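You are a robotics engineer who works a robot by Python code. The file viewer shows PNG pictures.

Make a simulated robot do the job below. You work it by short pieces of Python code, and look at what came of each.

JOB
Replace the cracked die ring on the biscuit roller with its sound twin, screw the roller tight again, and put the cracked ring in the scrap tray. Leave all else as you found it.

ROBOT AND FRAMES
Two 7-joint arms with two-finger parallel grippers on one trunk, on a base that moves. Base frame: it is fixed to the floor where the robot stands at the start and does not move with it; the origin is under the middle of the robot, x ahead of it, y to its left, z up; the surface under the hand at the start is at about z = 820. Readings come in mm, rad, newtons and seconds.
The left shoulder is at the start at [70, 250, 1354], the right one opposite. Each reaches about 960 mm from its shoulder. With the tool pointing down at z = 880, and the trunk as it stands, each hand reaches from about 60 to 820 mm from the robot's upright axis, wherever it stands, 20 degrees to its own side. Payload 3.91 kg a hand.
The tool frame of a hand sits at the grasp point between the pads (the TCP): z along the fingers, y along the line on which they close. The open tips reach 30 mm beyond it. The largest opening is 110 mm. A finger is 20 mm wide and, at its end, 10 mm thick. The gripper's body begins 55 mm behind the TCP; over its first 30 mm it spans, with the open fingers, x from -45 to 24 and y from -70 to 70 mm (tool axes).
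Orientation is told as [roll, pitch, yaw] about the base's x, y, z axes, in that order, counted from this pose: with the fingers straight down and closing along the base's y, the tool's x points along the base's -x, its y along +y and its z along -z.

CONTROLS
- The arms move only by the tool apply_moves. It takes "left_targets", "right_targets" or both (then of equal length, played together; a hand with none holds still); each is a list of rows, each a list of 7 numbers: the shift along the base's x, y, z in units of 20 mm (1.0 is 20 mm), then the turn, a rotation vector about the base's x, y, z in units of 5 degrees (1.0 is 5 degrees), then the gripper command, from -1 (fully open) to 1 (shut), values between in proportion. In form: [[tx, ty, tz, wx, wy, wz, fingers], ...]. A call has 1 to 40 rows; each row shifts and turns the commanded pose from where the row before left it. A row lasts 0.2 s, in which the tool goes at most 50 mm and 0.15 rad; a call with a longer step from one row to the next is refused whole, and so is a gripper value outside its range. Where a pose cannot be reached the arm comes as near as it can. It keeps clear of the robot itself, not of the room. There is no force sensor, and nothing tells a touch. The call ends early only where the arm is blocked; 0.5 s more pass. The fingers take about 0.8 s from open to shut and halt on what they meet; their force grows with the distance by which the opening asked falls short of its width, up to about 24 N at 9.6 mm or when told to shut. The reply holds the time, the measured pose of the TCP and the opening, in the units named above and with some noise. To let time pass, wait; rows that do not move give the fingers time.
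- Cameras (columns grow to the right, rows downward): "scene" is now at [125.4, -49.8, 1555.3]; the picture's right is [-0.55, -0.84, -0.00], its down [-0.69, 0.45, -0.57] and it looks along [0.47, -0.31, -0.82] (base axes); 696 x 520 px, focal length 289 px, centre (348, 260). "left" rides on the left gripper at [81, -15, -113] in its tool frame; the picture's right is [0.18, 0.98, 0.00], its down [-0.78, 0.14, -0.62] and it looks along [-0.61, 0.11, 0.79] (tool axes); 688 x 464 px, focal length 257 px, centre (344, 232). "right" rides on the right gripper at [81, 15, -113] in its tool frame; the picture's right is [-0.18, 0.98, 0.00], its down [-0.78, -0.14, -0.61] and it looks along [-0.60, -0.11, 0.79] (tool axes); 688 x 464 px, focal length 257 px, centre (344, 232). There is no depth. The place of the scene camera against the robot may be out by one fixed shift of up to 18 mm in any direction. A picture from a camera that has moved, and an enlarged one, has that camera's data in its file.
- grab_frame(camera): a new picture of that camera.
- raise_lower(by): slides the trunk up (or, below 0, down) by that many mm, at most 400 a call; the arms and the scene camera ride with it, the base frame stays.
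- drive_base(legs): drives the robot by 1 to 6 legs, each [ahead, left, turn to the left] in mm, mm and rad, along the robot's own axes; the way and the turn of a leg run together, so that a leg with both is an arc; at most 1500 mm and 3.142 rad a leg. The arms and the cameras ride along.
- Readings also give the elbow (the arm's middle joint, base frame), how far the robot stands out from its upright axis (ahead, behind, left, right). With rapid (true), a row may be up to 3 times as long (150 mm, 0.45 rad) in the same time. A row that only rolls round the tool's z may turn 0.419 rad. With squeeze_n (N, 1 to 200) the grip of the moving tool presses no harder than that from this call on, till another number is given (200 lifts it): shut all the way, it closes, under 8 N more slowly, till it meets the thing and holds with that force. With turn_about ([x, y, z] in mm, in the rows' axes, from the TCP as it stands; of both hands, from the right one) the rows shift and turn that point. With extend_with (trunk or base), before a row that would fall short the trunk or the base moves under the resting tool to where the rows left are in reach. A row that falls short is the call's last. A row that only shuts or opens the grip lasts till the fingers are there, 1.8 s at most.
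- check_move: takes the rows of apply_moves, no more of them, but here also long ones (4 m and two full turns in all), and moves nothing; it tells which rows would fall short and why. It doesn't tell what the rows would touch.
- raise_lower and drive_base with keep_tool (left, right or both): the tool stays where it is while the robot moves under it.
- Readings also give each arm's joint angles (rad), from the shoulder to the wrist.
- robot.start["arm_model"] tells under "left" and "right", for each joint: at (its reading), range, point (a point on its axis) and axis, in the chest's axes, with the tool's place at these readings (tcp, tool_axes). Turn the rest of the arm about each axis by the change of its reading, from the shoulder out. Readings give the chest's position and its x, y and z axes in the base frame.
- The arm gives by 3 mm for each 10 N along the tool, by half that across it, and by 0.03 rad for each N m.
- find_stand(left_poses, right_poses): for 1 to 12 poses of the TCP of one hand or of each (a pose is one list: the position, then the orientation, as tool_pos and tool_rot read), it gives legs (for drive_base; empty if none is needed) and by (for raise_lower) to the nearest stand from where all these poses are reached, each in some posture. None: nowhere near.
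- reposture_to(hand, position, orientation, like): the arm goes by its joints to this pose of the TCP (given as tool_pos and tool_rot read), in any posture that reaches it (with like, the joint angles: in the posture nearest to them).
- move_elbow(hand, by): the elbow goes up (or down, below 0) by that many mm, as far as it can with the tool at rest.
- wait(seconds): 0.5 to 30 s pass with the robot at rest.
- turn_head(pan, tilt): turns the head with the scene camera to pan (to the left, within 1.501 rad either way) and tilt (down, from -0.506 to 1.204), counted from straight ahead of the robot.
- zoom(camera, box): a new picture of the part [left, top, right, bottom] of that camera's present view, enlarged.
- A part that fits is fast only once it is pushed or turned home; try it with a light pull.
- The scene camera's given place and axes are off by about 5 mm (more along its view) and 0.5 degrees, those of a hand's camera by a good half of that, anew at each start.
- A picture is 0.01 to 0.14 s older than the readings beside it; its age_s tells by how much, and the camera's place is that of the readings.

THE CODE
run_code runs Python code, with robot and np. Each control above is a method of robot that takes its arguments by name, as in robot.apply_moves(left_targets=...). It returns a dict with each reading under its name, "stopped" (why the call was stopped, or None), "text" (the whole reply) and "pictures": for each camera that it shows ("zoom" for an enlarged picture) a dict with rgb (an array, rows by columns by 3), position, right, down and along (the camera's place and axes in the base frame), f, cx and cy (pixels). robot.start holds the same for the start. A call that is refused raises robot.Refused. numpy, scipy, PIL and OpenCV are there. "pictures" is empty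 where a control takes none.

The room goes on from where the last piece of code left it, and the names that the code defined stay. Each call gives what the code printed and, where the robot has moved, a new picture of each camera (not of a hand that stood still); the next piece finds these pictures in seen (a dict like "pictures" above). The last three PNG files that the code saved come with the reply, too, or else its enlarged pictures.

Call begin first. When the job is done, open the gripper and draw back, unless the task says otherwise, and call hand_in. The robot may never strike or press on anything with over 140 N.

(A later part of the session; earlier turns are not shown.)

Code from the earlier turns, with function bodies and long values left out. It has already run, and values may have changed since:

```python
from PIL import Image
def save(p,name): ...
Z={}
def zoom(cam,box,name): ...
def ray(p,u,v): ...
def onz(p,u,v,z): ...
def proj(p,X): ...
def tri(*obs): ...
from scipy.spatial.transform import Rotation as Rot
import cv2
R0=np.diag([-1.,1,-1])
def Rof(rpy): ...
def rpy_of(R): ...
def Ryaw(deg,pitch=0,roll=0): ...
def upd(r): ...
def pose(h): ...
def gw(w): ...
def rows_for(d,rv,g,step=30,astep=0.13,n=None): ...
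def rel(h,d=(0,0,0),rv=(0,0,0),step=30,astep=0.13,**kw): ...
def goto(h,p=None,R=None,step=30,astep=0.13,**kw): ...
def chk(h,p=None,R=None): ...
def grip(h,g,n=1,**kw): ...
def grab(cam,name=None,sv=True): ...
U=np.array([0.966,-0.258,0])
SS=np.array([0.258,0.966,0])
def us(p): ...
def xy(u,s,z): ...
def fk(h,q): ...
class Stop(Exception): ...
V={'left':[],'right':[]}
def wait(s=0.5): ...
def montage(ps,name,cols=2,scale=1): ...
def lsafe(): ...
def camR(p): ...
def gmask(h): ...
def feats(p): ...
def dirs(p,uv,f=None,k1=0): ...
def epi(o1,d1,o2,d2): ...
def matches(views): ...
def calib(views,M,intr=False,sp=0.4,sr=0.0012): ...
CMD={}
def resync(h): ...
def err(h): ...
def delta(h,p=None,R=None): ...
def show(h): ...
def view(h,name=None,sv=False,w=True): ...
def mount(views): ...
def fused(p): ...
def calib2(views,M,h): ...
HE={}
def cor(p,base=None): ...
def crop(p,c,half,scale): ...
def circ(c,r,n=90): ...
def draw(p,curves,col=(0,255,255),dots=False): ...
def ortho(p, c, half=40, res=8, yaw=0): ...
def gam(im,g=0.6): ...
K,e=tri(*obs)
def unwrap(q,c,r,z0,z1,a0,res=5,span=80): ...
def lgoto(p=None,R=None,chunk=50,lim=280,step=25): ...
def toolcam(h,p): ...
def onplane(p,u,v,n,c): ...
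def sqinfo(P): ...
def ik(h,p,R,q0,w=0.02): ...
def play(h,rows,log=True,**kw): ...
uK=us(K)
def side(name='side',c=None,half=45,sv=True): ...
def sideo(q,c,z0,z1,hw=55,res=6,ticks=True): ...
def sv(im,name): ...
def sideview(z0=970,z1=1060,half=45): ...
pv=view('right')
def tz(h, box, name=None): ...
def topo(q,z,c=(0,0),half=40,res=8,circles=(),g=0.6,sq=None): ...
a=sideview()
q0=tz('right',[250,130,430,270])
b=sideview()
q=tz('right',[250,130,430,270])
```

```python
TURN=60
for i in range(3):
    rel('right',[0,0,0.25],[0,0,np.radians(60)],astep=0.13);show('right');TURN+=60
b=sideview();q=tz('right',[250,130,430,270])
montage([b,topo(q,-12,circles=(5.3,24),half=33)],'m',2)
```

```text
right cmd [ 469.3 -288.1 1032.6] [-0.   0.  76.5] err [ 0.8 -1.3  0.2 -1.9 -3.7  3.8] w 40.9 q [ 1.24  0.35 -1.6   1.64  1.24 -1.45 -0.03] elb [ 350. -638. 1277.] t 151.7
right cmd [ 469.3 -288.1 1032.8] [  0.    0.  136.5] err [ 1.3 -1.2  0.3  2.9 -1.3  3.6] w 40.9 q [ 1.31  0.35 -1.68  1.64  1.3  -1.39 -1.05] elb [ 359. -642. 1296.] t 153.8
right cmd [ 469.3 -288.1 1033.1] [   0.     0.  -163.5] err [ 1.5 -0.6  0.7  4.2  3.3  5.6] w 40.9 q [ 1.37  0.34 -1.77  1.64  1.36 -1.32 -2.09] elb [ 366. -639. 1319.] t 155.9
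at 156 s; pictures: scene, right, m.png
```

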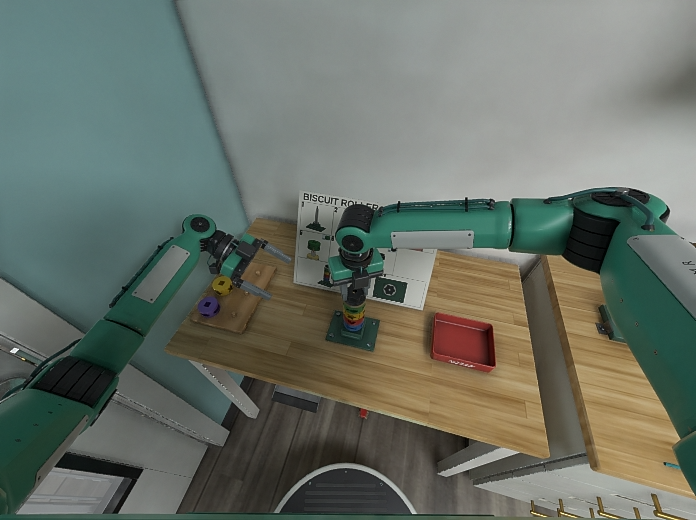

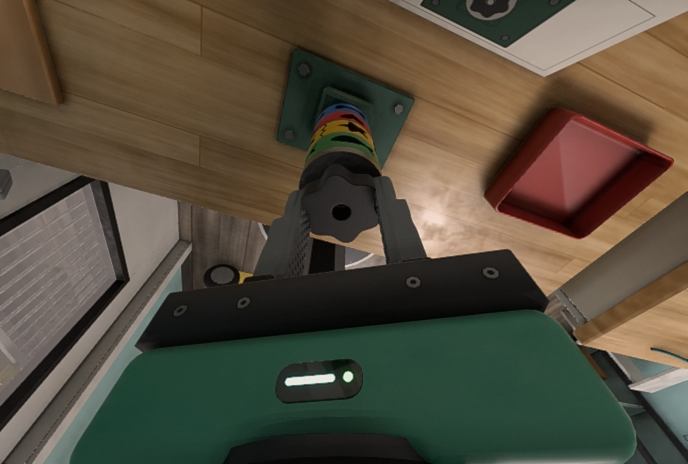

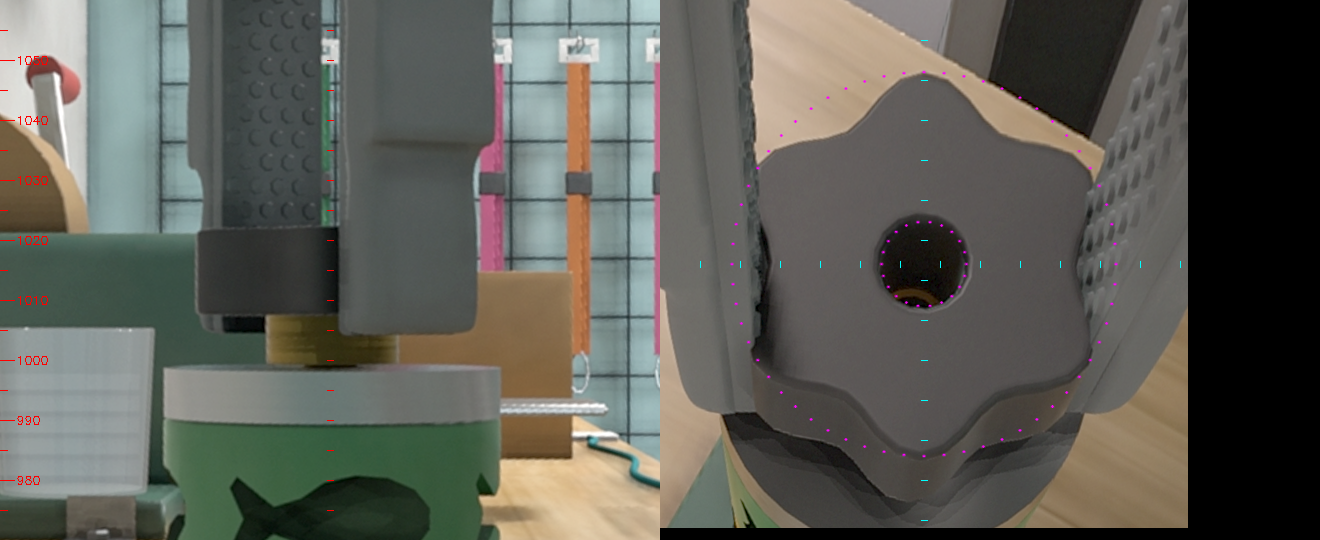

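```python
KC=np.array([469.6,-288.3])
def unscrew():
    global TURN
    grip('right',gw(64))
    rel('right',[0,0,0],[0,0,np.radians(-240)],astep=0.3)
    goto('right',[KC[0],KC[1],1032+TURN/240.],None)
    grip('right',1.0);show('right')
    rel('right',[0,0,1.0],[0,0,np.radians(240)],astep=0.18);TURN+=240;show('right')
    a=sideview()
    rel('right',[0,0,3.0]);show('right');b=sideview();rel('right',[0,0,-3.0])
    print('TURN',TURN);return [a,b]
montage(unscrew(),'m',2)
```

```text
right cmd [ 469.6 -288.3 1033. ] [  0.    0.  -43.5] err [-0.2 -1.2 -1.2 -3.6  2.   8.2] w 40.9 q [ 1.07  0.34 -1.37  1.63  1.1  -1.61  1.99] elb [ 330. -632. 1219.] t 160.8
right cmd [ 469.6 -288.3 1034. ] [   0.     0.  -163.5] err [ 1.7 -1.2 -2.5  2.6  1.8 11.6] w 40.9 q [ 1.36  0.34 -1.76  1.63  1.35 -1.32 -2.1 ] elb [ 363. -638. 1319.] t 166.0
right cmd [ 469.6 -288.3 1037. ] [   0.     0.  -163.5] err [ 1.7 -1.2 -5.5  2.6  1.8  9.6] w 40.9 q [ 1.36  0.34 -1.76  1.64  1.35 -1.32 -2.09] elb [ 363. -638. 1319.] t 166.3
TURN 480
at 167 s; pictures: scene, m.png
```

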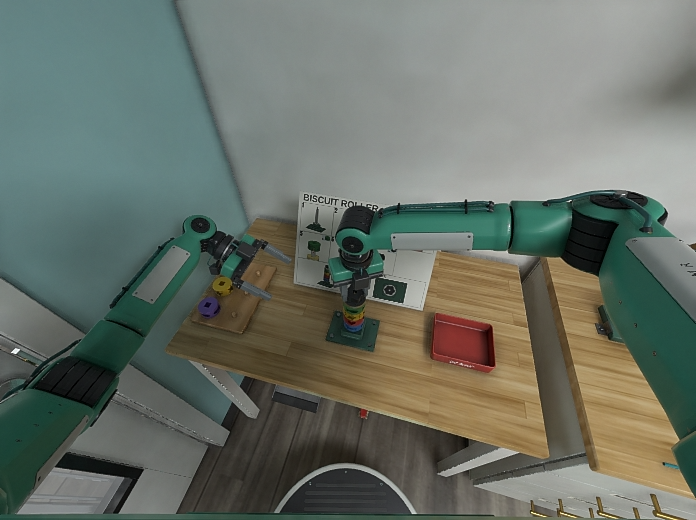

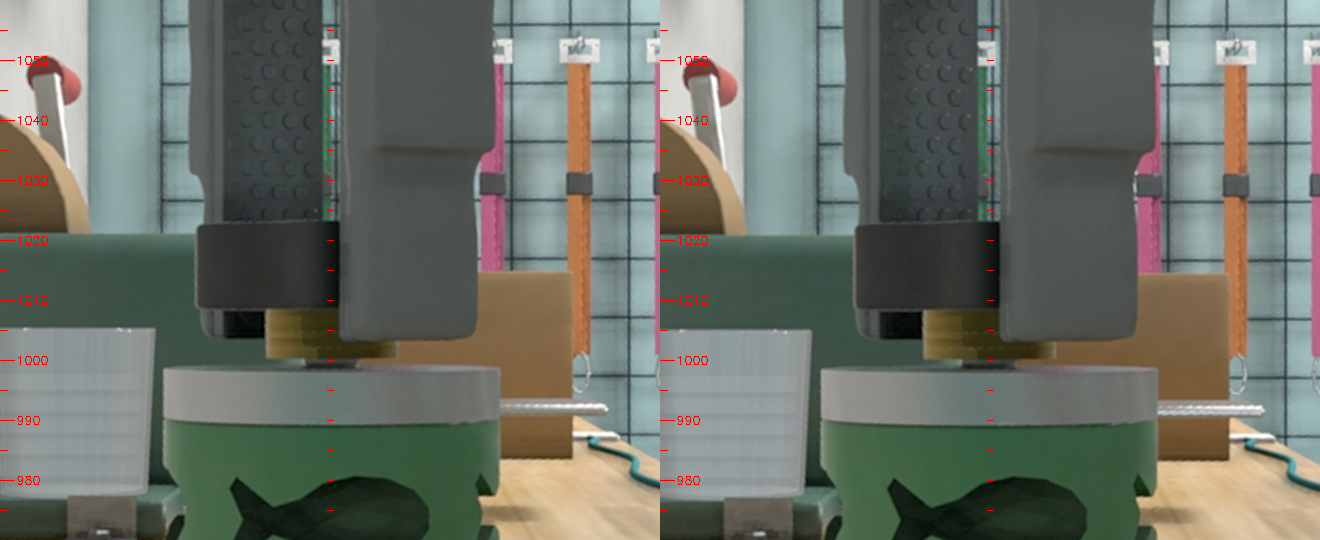

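```python
montage(unscrew(),'m',2)
```

```text
right cmd [ 469.6 -288.3 1034. ] [  0.    0.  -43.5] err [-0.1 -1.7 -1.8  0.8 -2.1  9.2] w 40.6 q [ 1.07  0.34 -1.38  1.64  1.09 -1.61  2.  ] elb [ 329. -633. 1217.] t 172.2
right cmd [ 469.6 -288.3 1035. ] [  -0.     0.  -163.5] err [ 1.  -1.6 -2.2 -2.5  1.3  8.6] w 40.6 q [ 1.37  0.34 -1.76  1.64  1.35 -1.33 -2.09] elb [ 366. -634. 1322.] t 177.4
right cmd [ 469.6 -288.3 1038. ] [  -0.     0.  -163.5] err [ 1.  -1.6 -5.2 -2.5  1.3 10.6] w 40.6 q [ 1.37  0.34 -1.76  1.64  1.35 -1.33 -2.09] elb [ 366. -634. 1322.] t 177.8
TURN 720
at 178 s; pictures: scene, m.png
```

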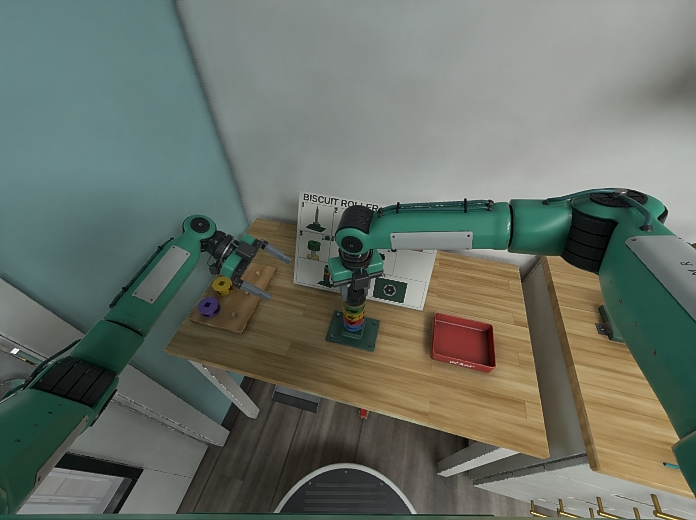

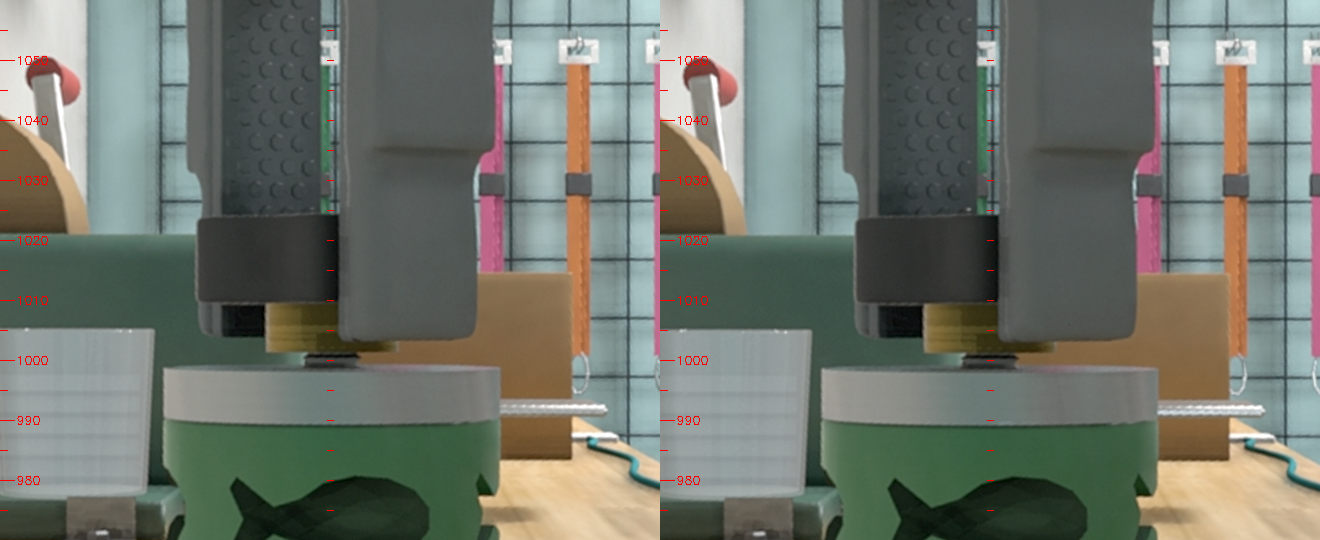

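```python
def unscrew(pull=3.0):
    global TURN
    grip('right',gw(64));show('right')
    rel('right',[0,0,0],[0,0,np.radians(-240)],astep=0.2);show('right')
    goto('right',[KC[0],KC[1],1033+TURN/240.],None)
    grip('right',1.0);show('right')
    rel('right',[0,0,1.0],[0,0,np.radians(240)],astep=0.18);TURN+=240;show('right')
    a=sideview()
    rel('right',[0,0,pull]);wait(0.5);show('right');b=sideview()
    print('TURN',TURN);return [a,b]
montage(unscrew(),'m',2)
```

```text
right cmd [ 469.6 -288.3 1035. ] [  -0.     0.  -163.5] err [-1.1 -1.3 -3.5 -4.4  0.8 12.6] w 63.7 q [ 1.38  0.34 -1.78  1.64  1.36 -1.32 -2.09] elb [ 366. -633. 1321.] t 178.8
right cmd [ 469.6 -288.3 1035. ] [  0.    0.  -43.5] err [ 0.1 -2.6 -3.8 -4.4  5.5  6.2] w 63.7 q [ 1.07  0.34 -1.38  1.63  1.1  -1.61  2.  ] elb [ 331. -632. 1220.] t 183.5
right cmd [ 469.6 -288.3 1036. ] [  0.    0.  -43.5] err [ 0.4 -0.9 -3.5 -3.6  3.4  7.2] w 40.4 q [ 1.07  0.34 -1.37  1.63  1.1  -1.62  1.99] elb [ 332. -630. 1214.] t 185.0
right cmd [ 469.6 -288.3 1037. ] [  -0.     0.  -163.5] err [-0.1 -1.3 -4.   3.5  2.1  7.6] w 40.4 q [ 1.37  0.34 -1.77  1.64  1.35 -1.32 -2.09] elb [ 367. -637. 1319.] t 190.2
right cmd [ 469.6 -288.3 1040. ] [  -0.     0.  -163.5] err [-0.1 -1.3 -7.   3.5  2.1  6.6] w 40.4 q [ 1.37  0.34 -1.76  1.64  1.35 -1.32 -2.09] elb [ 367. -637. 1319.] t 191.0
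TURN 960
at 191 s; pictures: scene, m.png
```

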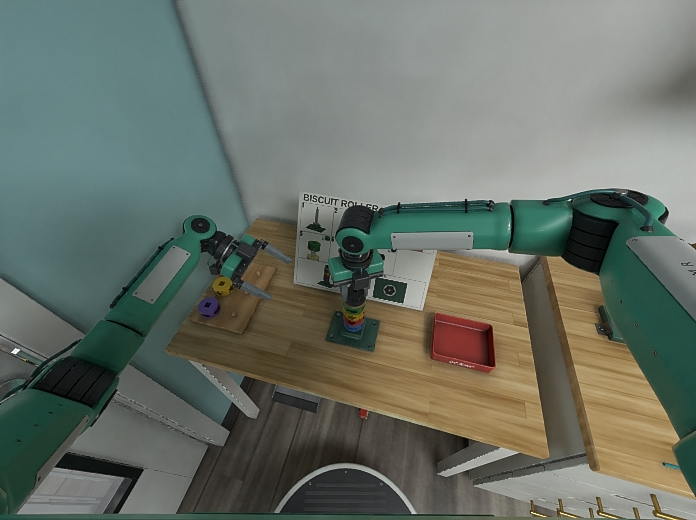

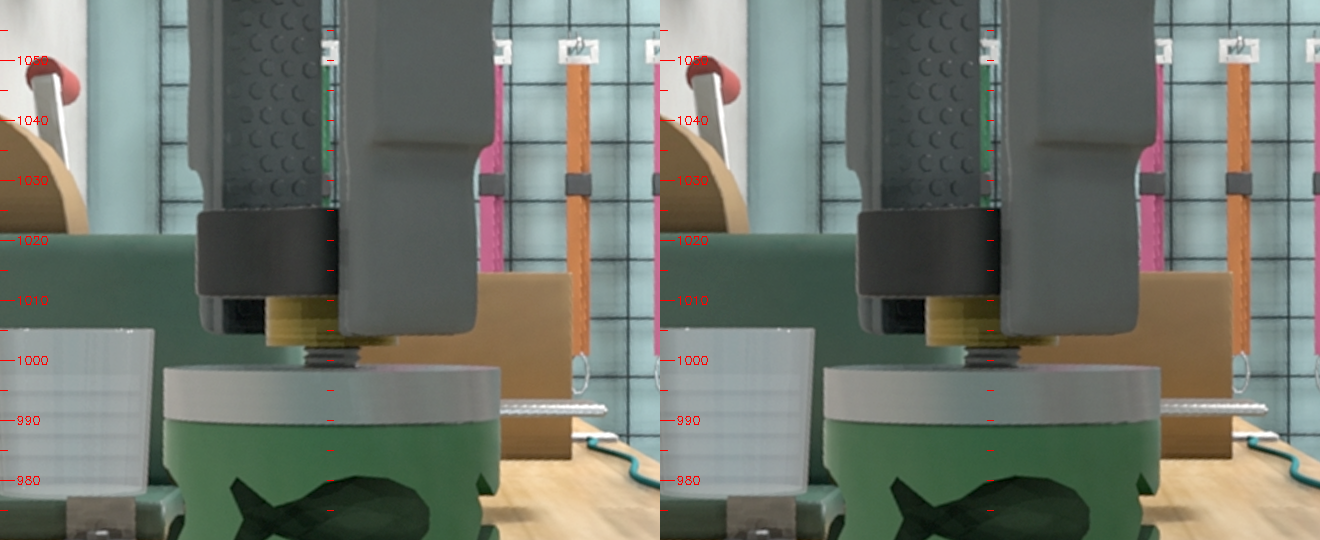

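```python
def meas(h):
    p=robot.grab_frame(camera=h)['pictures'][h];p['hand']=h;p['tp'],p['tR']=pose(h);return fused(p)
def sync(h,w=1.0):
    p,R=meas(h);CMD[h][0]=CMD[h][0]+w*(p-CMD[h][0])
    CMD[h][1]=Rot.from_rotvec(w*Rot.from_matrix(R@CMD[h][1].T).as_rotvec()).as_matrix()@CMD[h][1]
KC=np.array([470.2,-289.3])
def unscrew(pull=3.0):
    global TURN
    grip('right',gw(64));sync('right',0.5)
    rel('right',[0,0,0],[0,0,np.radians(-240)],astep=0.2);sync('right',0.6)
    goto('right',[KC[0],KC[1],1032+TURN/240.],Ryaw(-43.3))
    grip('right',1.0);show('right')
    rel('right',[0,0,1.0],[0,0,np.radians(240)],astep=0.18);TURN+=240;show('right')
    z0=pose('right')[0][2]
    rel('right',[0,0,pull]);show('right');b=sideview()
    dz=pose('right')[0][2]-z0;print('TURN',TURN,'dz',dz)
    free=abs(dz)>0.3 or err('right')[2]>-1.5
    if not free: rel('right',[0,0,-pull])
    return b,free
rel('right',[0,0,-3]);ims=[]
for i in range(2):
    b,free=unscrew();ims.append(b)
    if free:break
montage(ims,'m',2)
```

```text
right cmd [ 470.2 -289.3 1036. ] [  0.    0.  -43.3] err [ 0.2 -0.1 -1.7  2.9 -2.7 -4.3] w 40.6 q [ 1.07  0.34 -1.37  1.64  1.1  -1.61  2.  ] elb [ 327. -635. 1221.] t 198.5
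right cmd [ 470.2 -289.3 1037. ] [  -0.     0.  -163.3] err [ 0.8 -0.9 -0.4 -2.9 -0.9  1.1] w 40.6 q [ 1.37  0.34 -1.76  1.64  1.36 -1.33 -2.09] elb [ 367. -633. 1321.] t 203.7
right cmd [ 470.2 -289.3 1040. ] [  -0.     0.  -163.3] err [ 0.8 -0.9 -3.3 -3.4  1.1  1.1] w 40.6 q [ 1.37  0.34 -1.76  1.64  1.36 -1.33 -2.08] elb [ 367. -633. 1321.] t 204.1
TURN 1200 dz 0.10000000000013642
right cmd [ 470.2 -289.3 1037. ] [  0.    0.  -43.3] err [ 0.5 -0.8  0.5  1.2  5.7  2.7] w 40.7 q [ 1.08  0.34 -1.38  1.64  1.11 -1.61  2.  ] elb [ 331. -634. 1224.] t 211.3
right cmd [ 470.2 -289.3 1038. ] [   0.     0.  -163.3] err [ 0.5 -1.2 -0.3  2.1 -3.5  5.1] w 40.7 q [ 1.38  0.34 -1.76  1.65  1.36 -1.33 -2.09] elb [ 369. -635. 1321.] t 216.5
right cmd [ 470.2 -289.3 1041. ] [   0.     0.  -163.3] err [ 0.5 -1.3 -3.3  2.1 -3.5  7.1] w 40.7 q [ 1.39  0.34 -1.78  1.65  1.37 -1.32 -2.09] elb [ 371. -635. 1327.] t 217.0
TURN 1440 dz 0.0
at 218 s; pictures: scene, right, m.png
```

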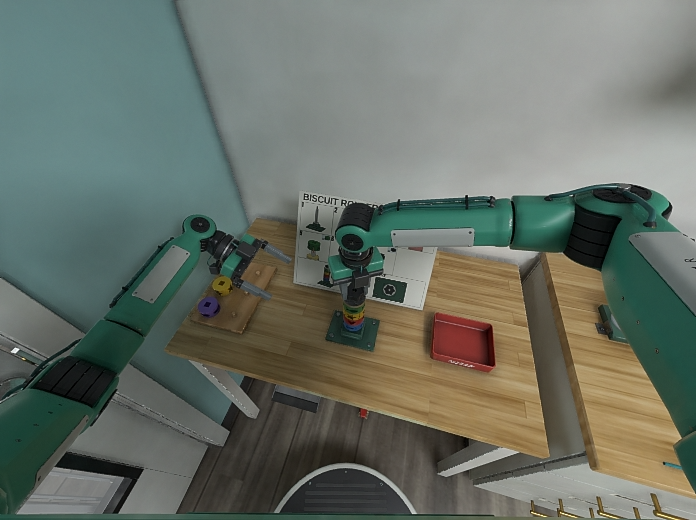

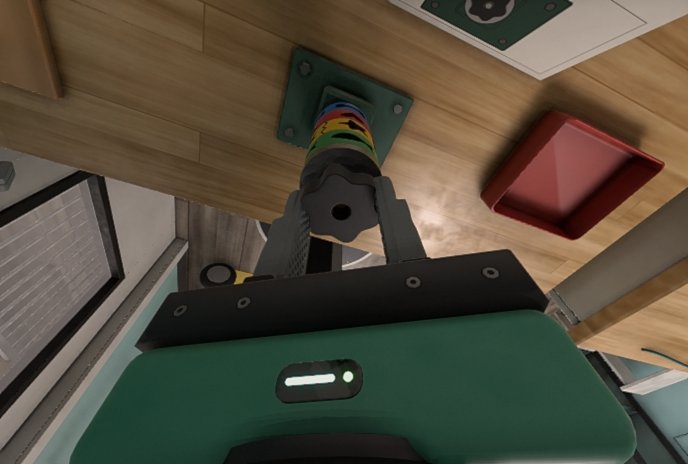

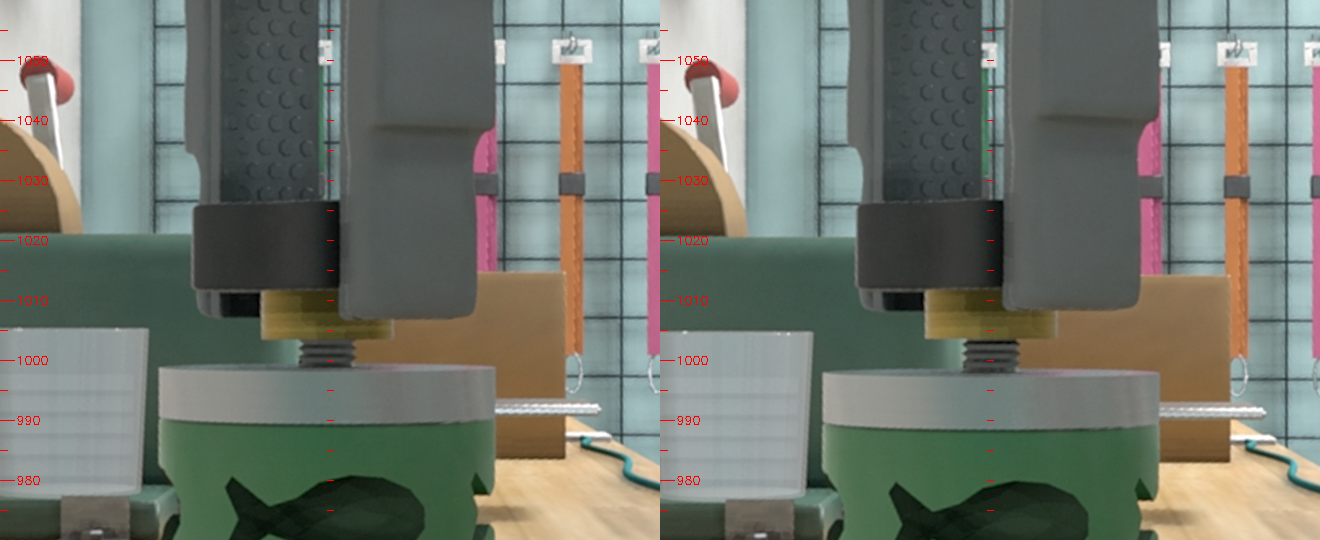

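```python
ims=[]
for i in range(2):
    b,free=unscrew();ims.append(b)
    if free:break
montage(ims,'m',2)
```

```text
right cmd [ 470.2 -289.3 1038. ] [  0.    0.  -43.3] err [-0.6  0.   0.2 -1.4 -0.  -2.3] w 40.6 q [ 1.09  0.34 -1.39  1.64  1.11 -1.61  2.01] elb [ 331. -636. 1225.] t 224.6
right cmd [ 470.2 -289.3 1039. ] [   0.     0.  -163.3] err [ 1.8 -0.9 -0.9  1.5 -1.6  7.1] w 40.6 q [ 1.38  0.34 -1.76  1.64  1.36 -1.33 -2.09] elb [ 367. -635. 1324.] t 229.9
right cmd [ 470.2 -289.3 1042. ] [   0.     0.  -163.3] err [-0.1 -0.5 -2.1 -0.4 -2.2  5.1] w 40.6 q [ 1.38  0.34 -1.76  1.64  1.36 -1.33 -2.09] elb [ 366. -637. 1324.] t 230.4
TURN 1680 dz 1.800000000000182
at 230 s; pictures: scene, m.png
```

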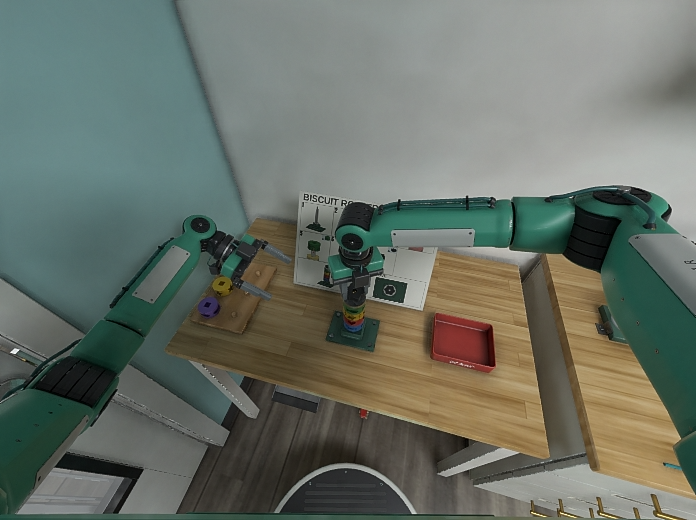

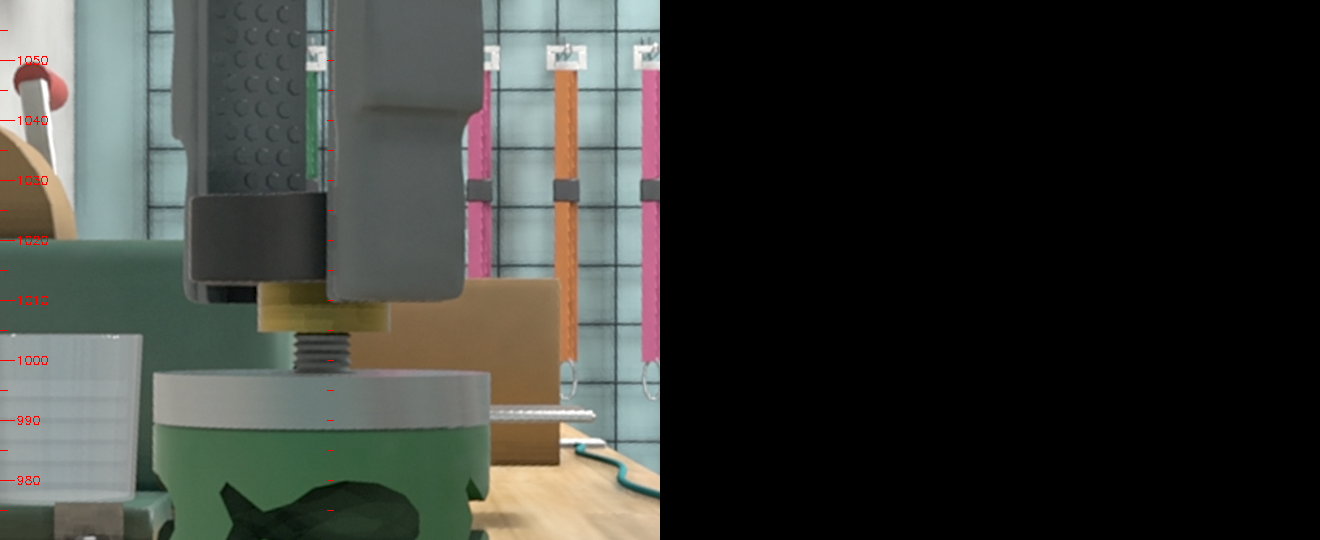

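```python
a=sideview();q0=tz('right',[250,130,430,270])
rel('right',[0,0,2]);wait(0.5);show('right');b=sideview();q=tz('right',[250,130,430,270])
montage([a,b,topo(q0,-12,circles=(5.3,24),half=33),topo(q,-12,circles=(5.3,24),half=33)],'m',2)
```

```text
right cmd [ 470.2 -289.3 1044. ] [   0.     0.  -163.3] err [-0.4 -0.5 -0.7 -0.   0.   4.1] w 40.6 q [ 1.39  0.34 -1.77  1.65  1.37 -1.32 -2.08] elb [ 369. -634. 1329.] t 231.7
at 232 s; pictures: scene, right, m.png
```

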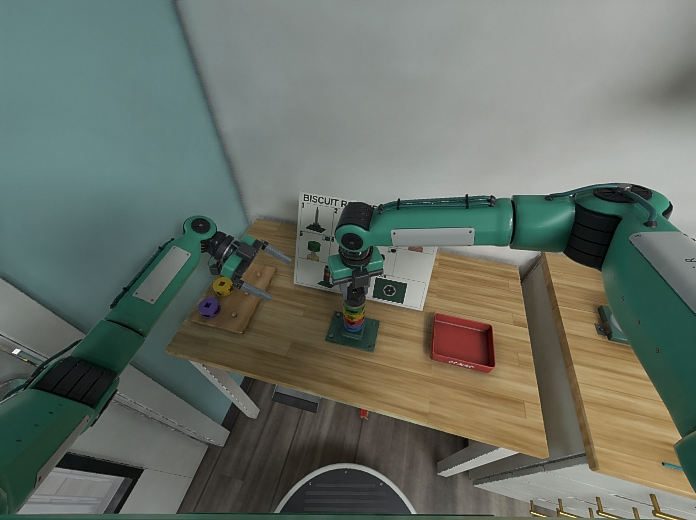

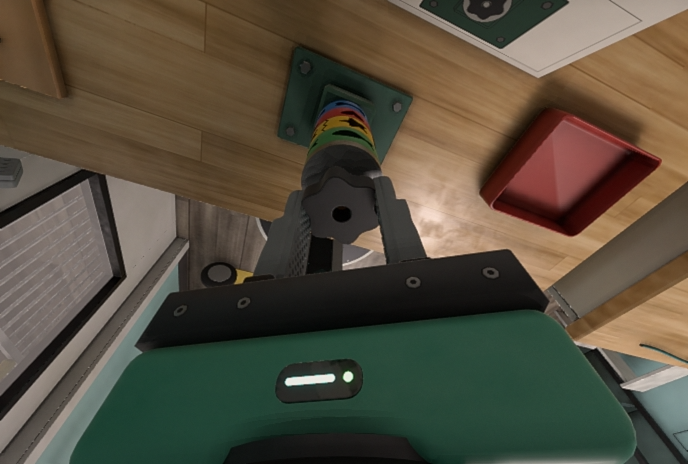

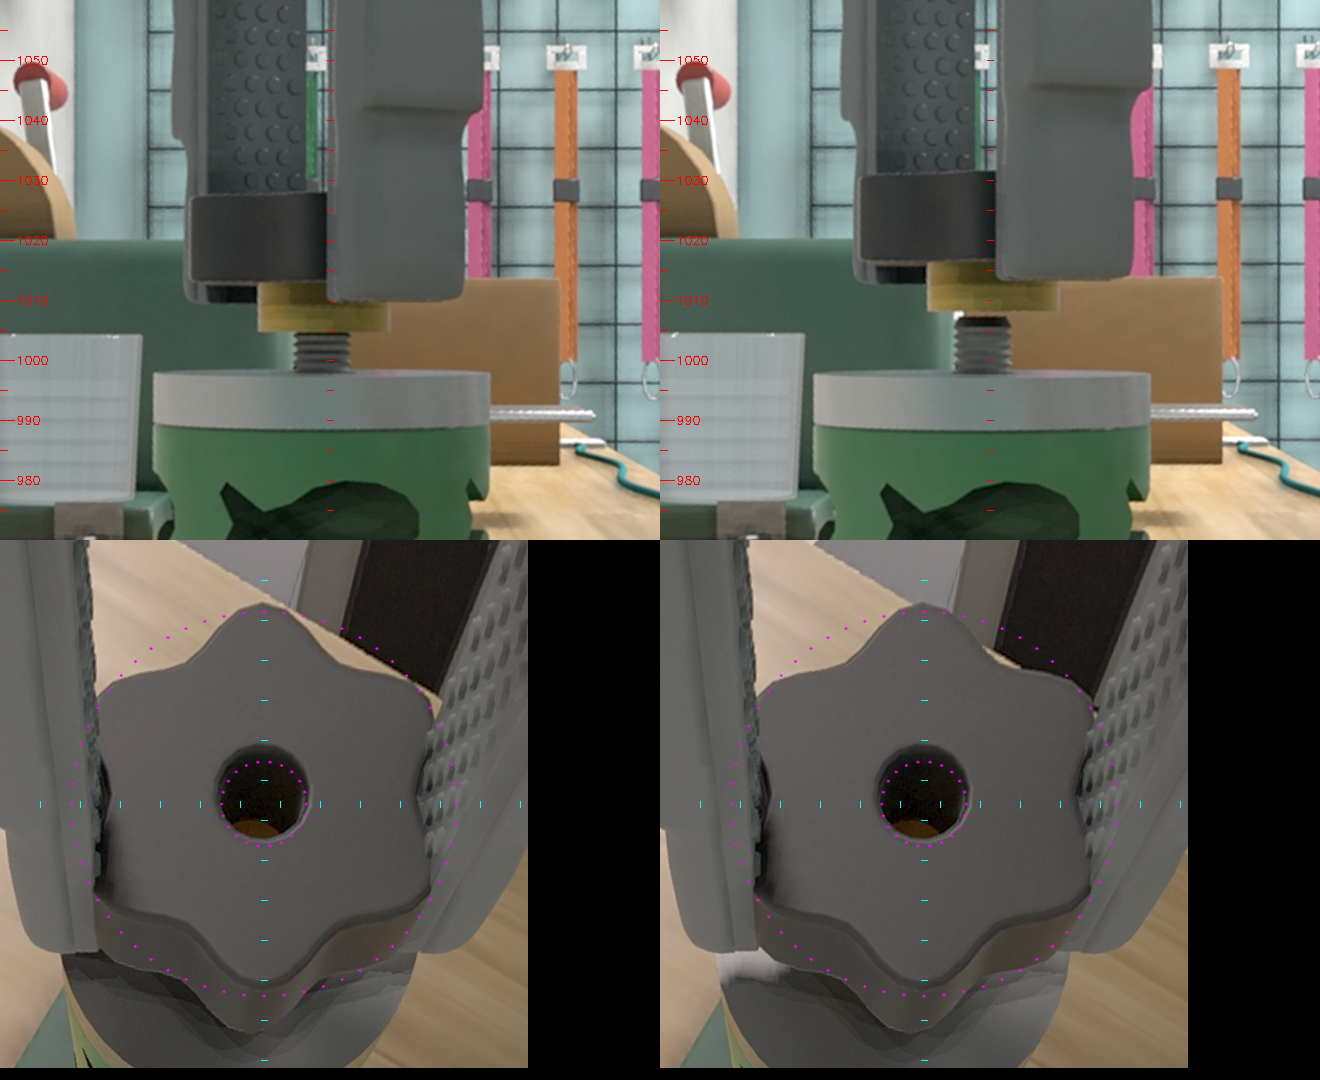

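```python
rel('right',[0,0,50],step=12);show('right')
a=sideview();
goto('right',xy(uK[0],-300,1110),Ryaw(75));show('right')
chk('right',xy(uK[0],-385,1060),Ryaw(75,-75))
goto('right',xy(uK[0],-385,1060),Ryaw(75,-75));show('right')
def side(name='side',c=None,half=45,sv=False,h='left'):
    pv=view(h,w=False);V[h].pop();q=cor(pv);uv=proj(q,[K[0],K[1],1000] if c is None else c)
    z=cor(robot.zoom(camera=h,box=[int(uv[0]-half*1.48),max(0,int(uv[1]-half)),int(uv[0]+half*1.48),int(uv[1]+half)])['pictures']['zoom'],pv)
    Z[name]=z;return z
def sideview(z0=970,z1=1060,half=45,h='left',c=None,**kw):
    c=K if c is None else c
    z=side(c=[c[0],c[1],(z0+z1)/2],half=half,h=h);return sideo(z,c,z0,z1,**kw)
b=sideview(950,1040,h='right');montage([a,b],'m',2)
```

```text
right cmd [ 470.2 -289.3 1094. ] [   0.     0.  -163.3] err [-1.  -0.6 -0.3 -0.   0.   2.1] w 40.6 q [ 1.45  0.36 -1.72  1.7   1.43 -1.39 -2.07] elb [ 369. -641. 1353.] t 233.1
right cmd [ 433.2 -426.2 1110. ] [-0.  0. 75.] err [-0.7 -2.  -0.9  3.9 -1.  -1. ] w 40.6 q [ 1.38  0.73 -1.62  1.98  1.36 -1.46 -0.04] elb [ 296. -773. 1342.] t 237.2
every row is in reach
right cmd [ 411.3 -508.3 1060. ] [ -0. -75.  75.] err [-0.6 -2.  -1.1  1.4 -2.8  5.3] w 40.6 q [ 0.44  1.15 -0.99  1.83  2.66 -0.64 -1.83] elb [  76. -879. 1246.] t 240.0
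at 240 s; pictures: scene, right, m.png
```

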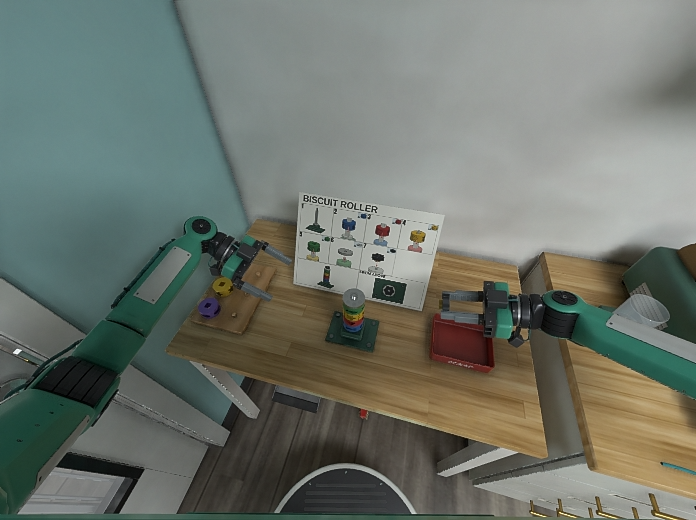

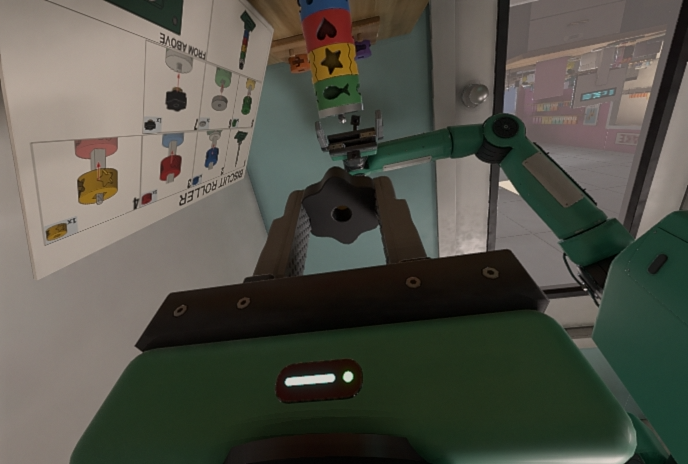

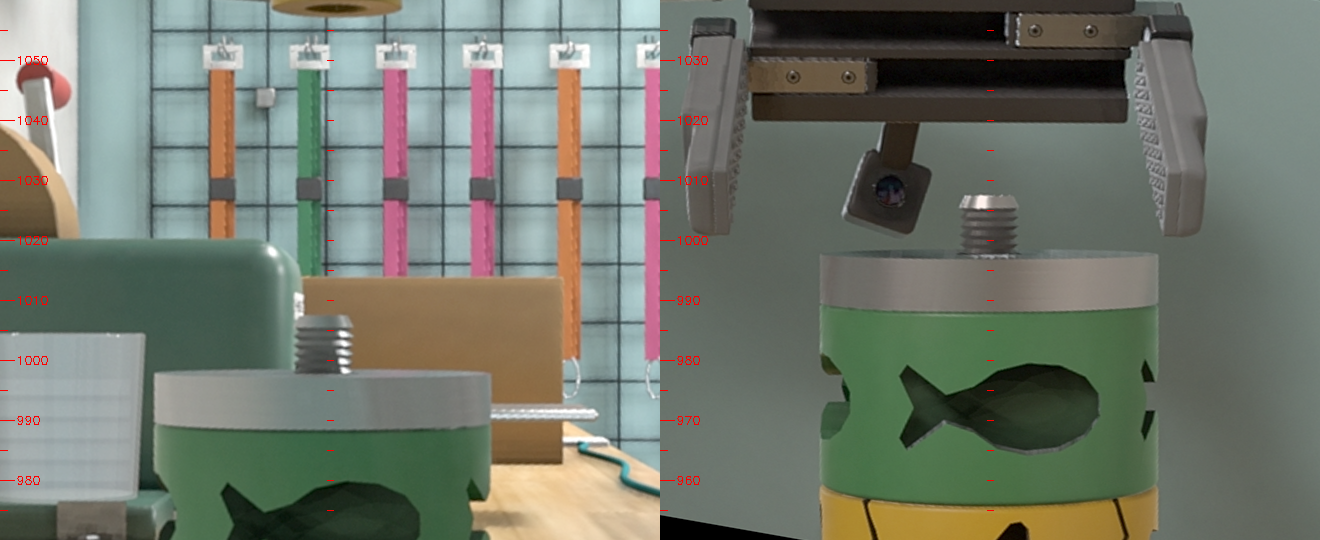

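```python
sync('left')
lgoto(xy(uK[0],20,1075),Ryaw(-105,-25),chunk=60,lim=285);show('left')
lgoto(xy(uK[0],-100,1080),Ryaw(-60),chunk=60,lim=285);show('left')
lgoto([K[0],K[1],1060],Ryaw(-14.5),chunk=60);sync('left',0.6);grip('left',gw(76));goto('left',[K[0],K[1],1045],Ryaw(-14.5));show('left');print(meas('left')[0])
b=sideview(960,1040,h='right');q=tz('left',[250,110,450,260])
montage([b,topo(q,998-1045,circles=(5,28))],'m',2)
```

```text
elbow s 227
left cmd [ 515.8 -117.1 1075. ] [  -0.  -25. -105.] err [-0.4  1.2 -2.  -4.3  2.1  0.2] w 110.1 q [ 0.75  0.53 -0.73  1.6   1.27 -1.66 -1.1 ] elb [ 239.  172. 1157.] t 242.8
elbow s 170
left cmd [ 484.8 -233.  1080. ] [  0.   0. -60.] err [-0.6  2.8 -0.  -1.1 -4.1 -2.8] w 110.1 q [ 0.98  0.33 -1.13  1.66  1.01 -1.81  0.09] elb [ 313.   92. 1192.] t 246.4
elbow s 123
left cmd [ 469.9 -289.5 1045. ] [  0.    0.  -14.5] err [ 0.5 -1.2  1.6 -5.1  0.3  1.1] w 76.2 q [ 0.94  0.21 -1.18  1.59  0.94 -1.77  0.93] elb [ 314.   43. 1174.] t 250.5
[ 469.821 -290.845 1045.836]
at 250 s; pictures: scene, left, m.png
```

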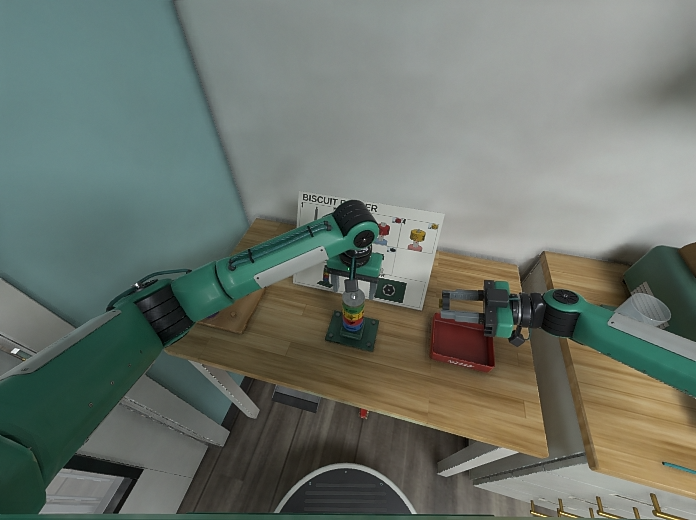

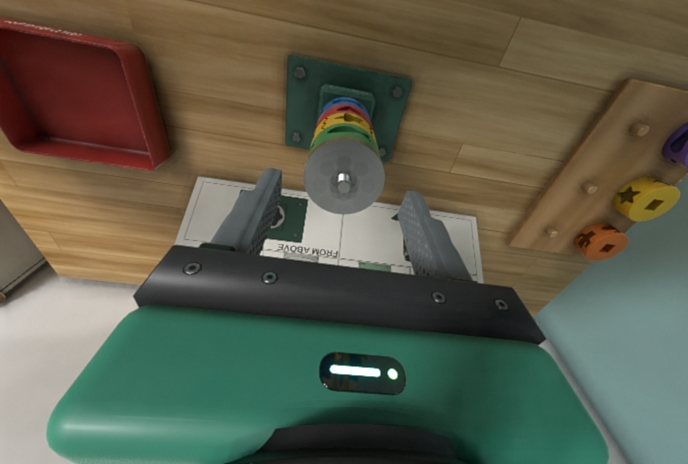

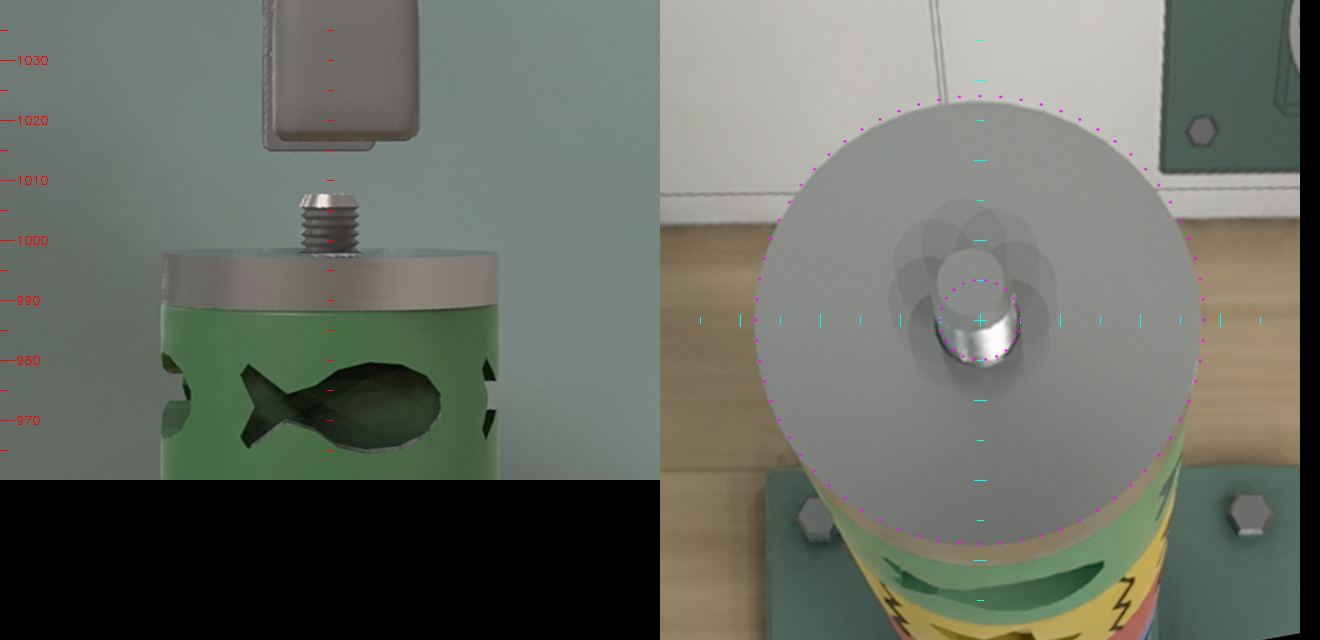

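```python
rel('left',[0,0,-25],step=8);wait(0.5);show('left');print(meas('left')[0])
b=sideview(960,1040,h='right');q=tz('left',[240,120,460,280])
montage([b,topo(q,998-1020,circles=(5,28))],'m',2)
```

```text
left cmd [ 469.9 -289.5 1020. ] [  0.    0.  -14.5] err [-0.8  0.9 -1.1 -5.1  0.3  1.1] w 76.2 q [ 0.91  0.21 -1.2   1.56  0.91 -1.73  0.92] elb [ 302.   42. 1164.] t 252.2
[ 469.121 -288.628 1019.006]
at 252 s; pictures: scene, left, m.png
```

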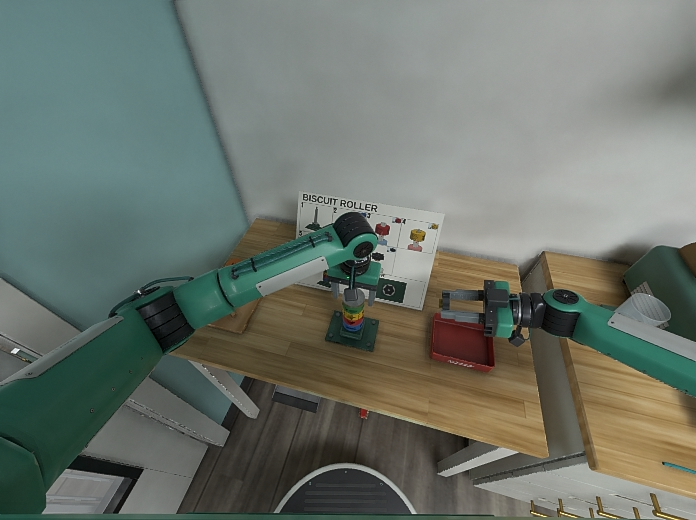

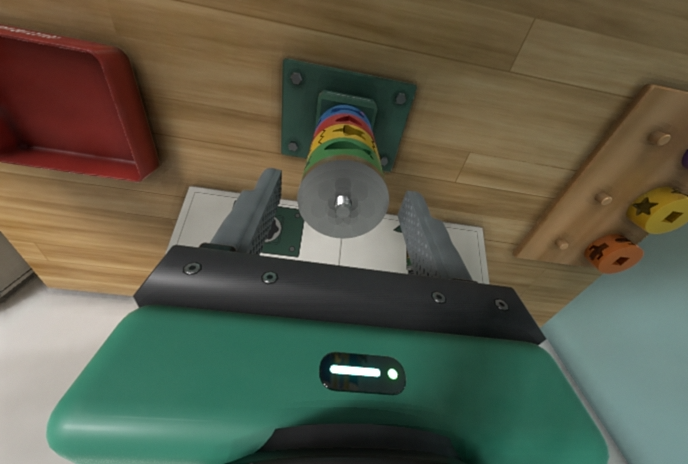

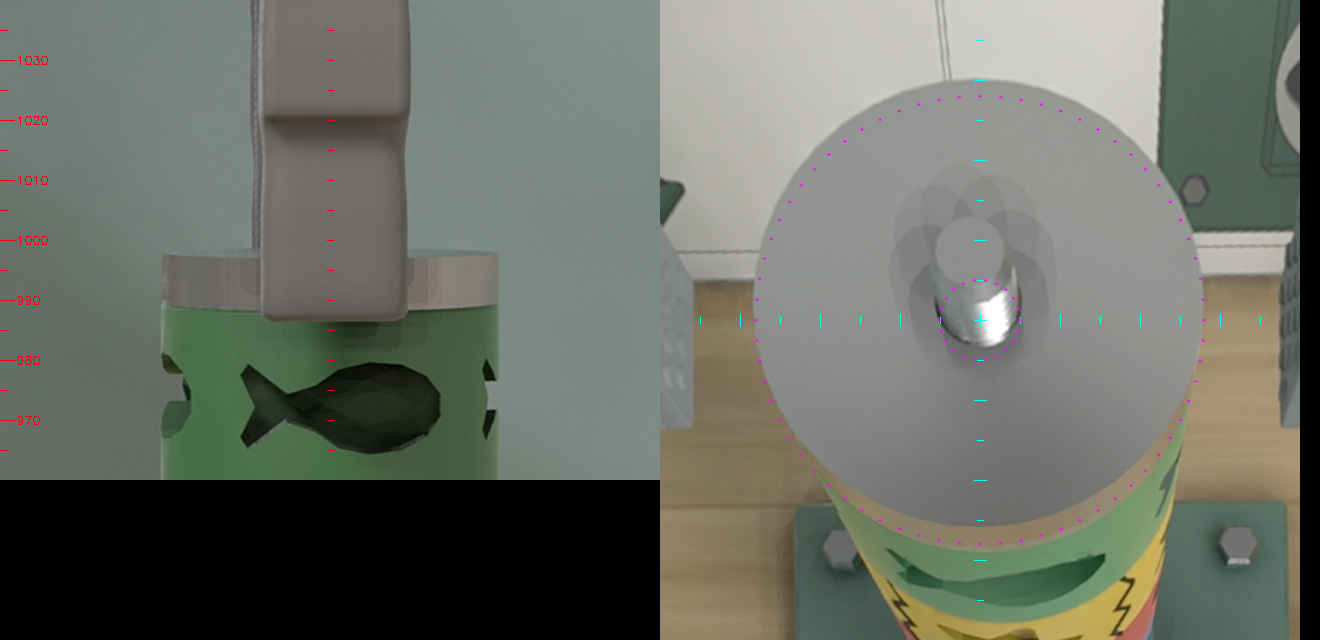

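```python
def nudge(h,du=0,ds=0,dz=0,dyaw=0):
    rel(h,du*U+ds*SS+[0,0,dz],[0,0,np.radians(dyaw)],step=6);wait(0.5)
nudge('left',1.3,0,1.6);show('left');print(meas('left')[0],Z['side']['position'])
b=sideview(960,1040,h='right');q=tz('left',[240,120,460,280])
montage([b,topo(q,998-1020.5,circles=(5,28))],'m',2)
```

```text
left cmd [ 471.1 -289.9 1021.6] [  0.    0.  -14.5] err [-0.6 -0.  -0.4 -5.1  0.3  1.1] w 76.2 q [ 0.91  0.21 -1.2   1.56  0.91 -1.73  0.91] elb [ 306.   43. 1163.] t 253.2
[ 470.068 -289.866 1021.074] [ 362.24  -632.952 1009.547]
at 253 s; pictures: scene, m.png
```

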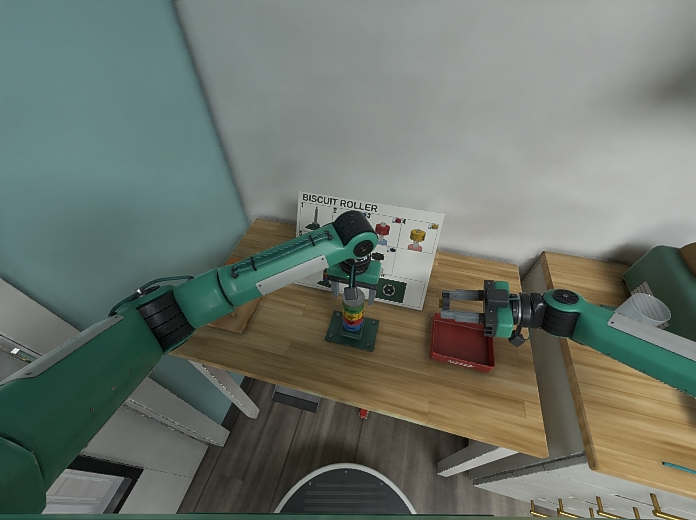

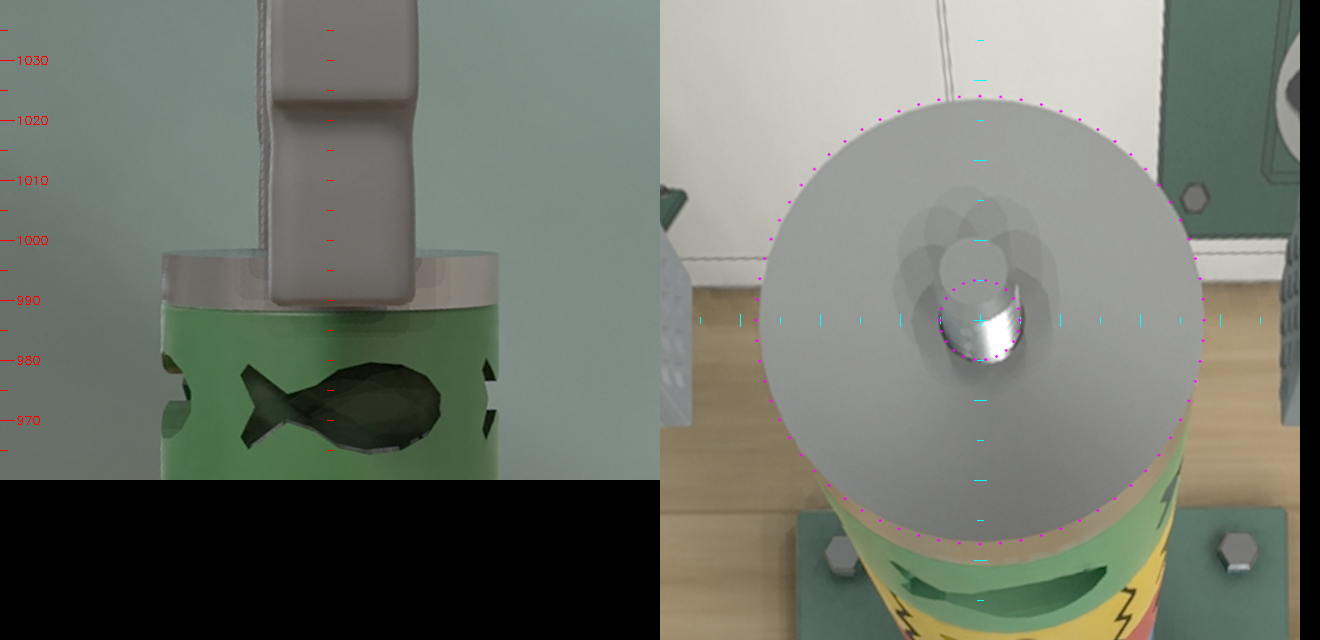

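```python
nudge('left',0,0,-0.6)
grip('left',1.0);show('left');WG=CMD['left'][0].copy()
a=sideview(960,1040,h='right');qW=tz('left',[240,120,460,280])
rel('left',[0,0,5],step=2.5);show('left')
b=sideview(960,1040,h='right');q=tz('left',[240,120,460,280])
montage([a,b,topo(qW,-23,circles=(5,28),half=35),topo(q,-23,circles=(5,28),half=35)],'m',2)
```

```text
left cmd [ 471.1 -289.9 1021. ] [  0.    0.  -14.5] err [-1.7  0.4 -0.3 -1.2 -0.7 -0.9] w 55.5 q [ 0.91  0.21 -1.2   1.55  0.92 -1.73  0.91] elb [ 308.   44. 1164.] t 255.1
left cmd [ 471.1 -289.9 1026. ] [  0.    0.  -14.5] err [-1.2  0.2 -2.1 -1.2 -0.7 -0.9] w 55.5 q [ 0.92  0.21 -1.19  1.56  0.92 -1.74  0.91] elb [ 307.   44. 1166.] t 256.0
at 256 s; pictures: scene, left, m.png
```

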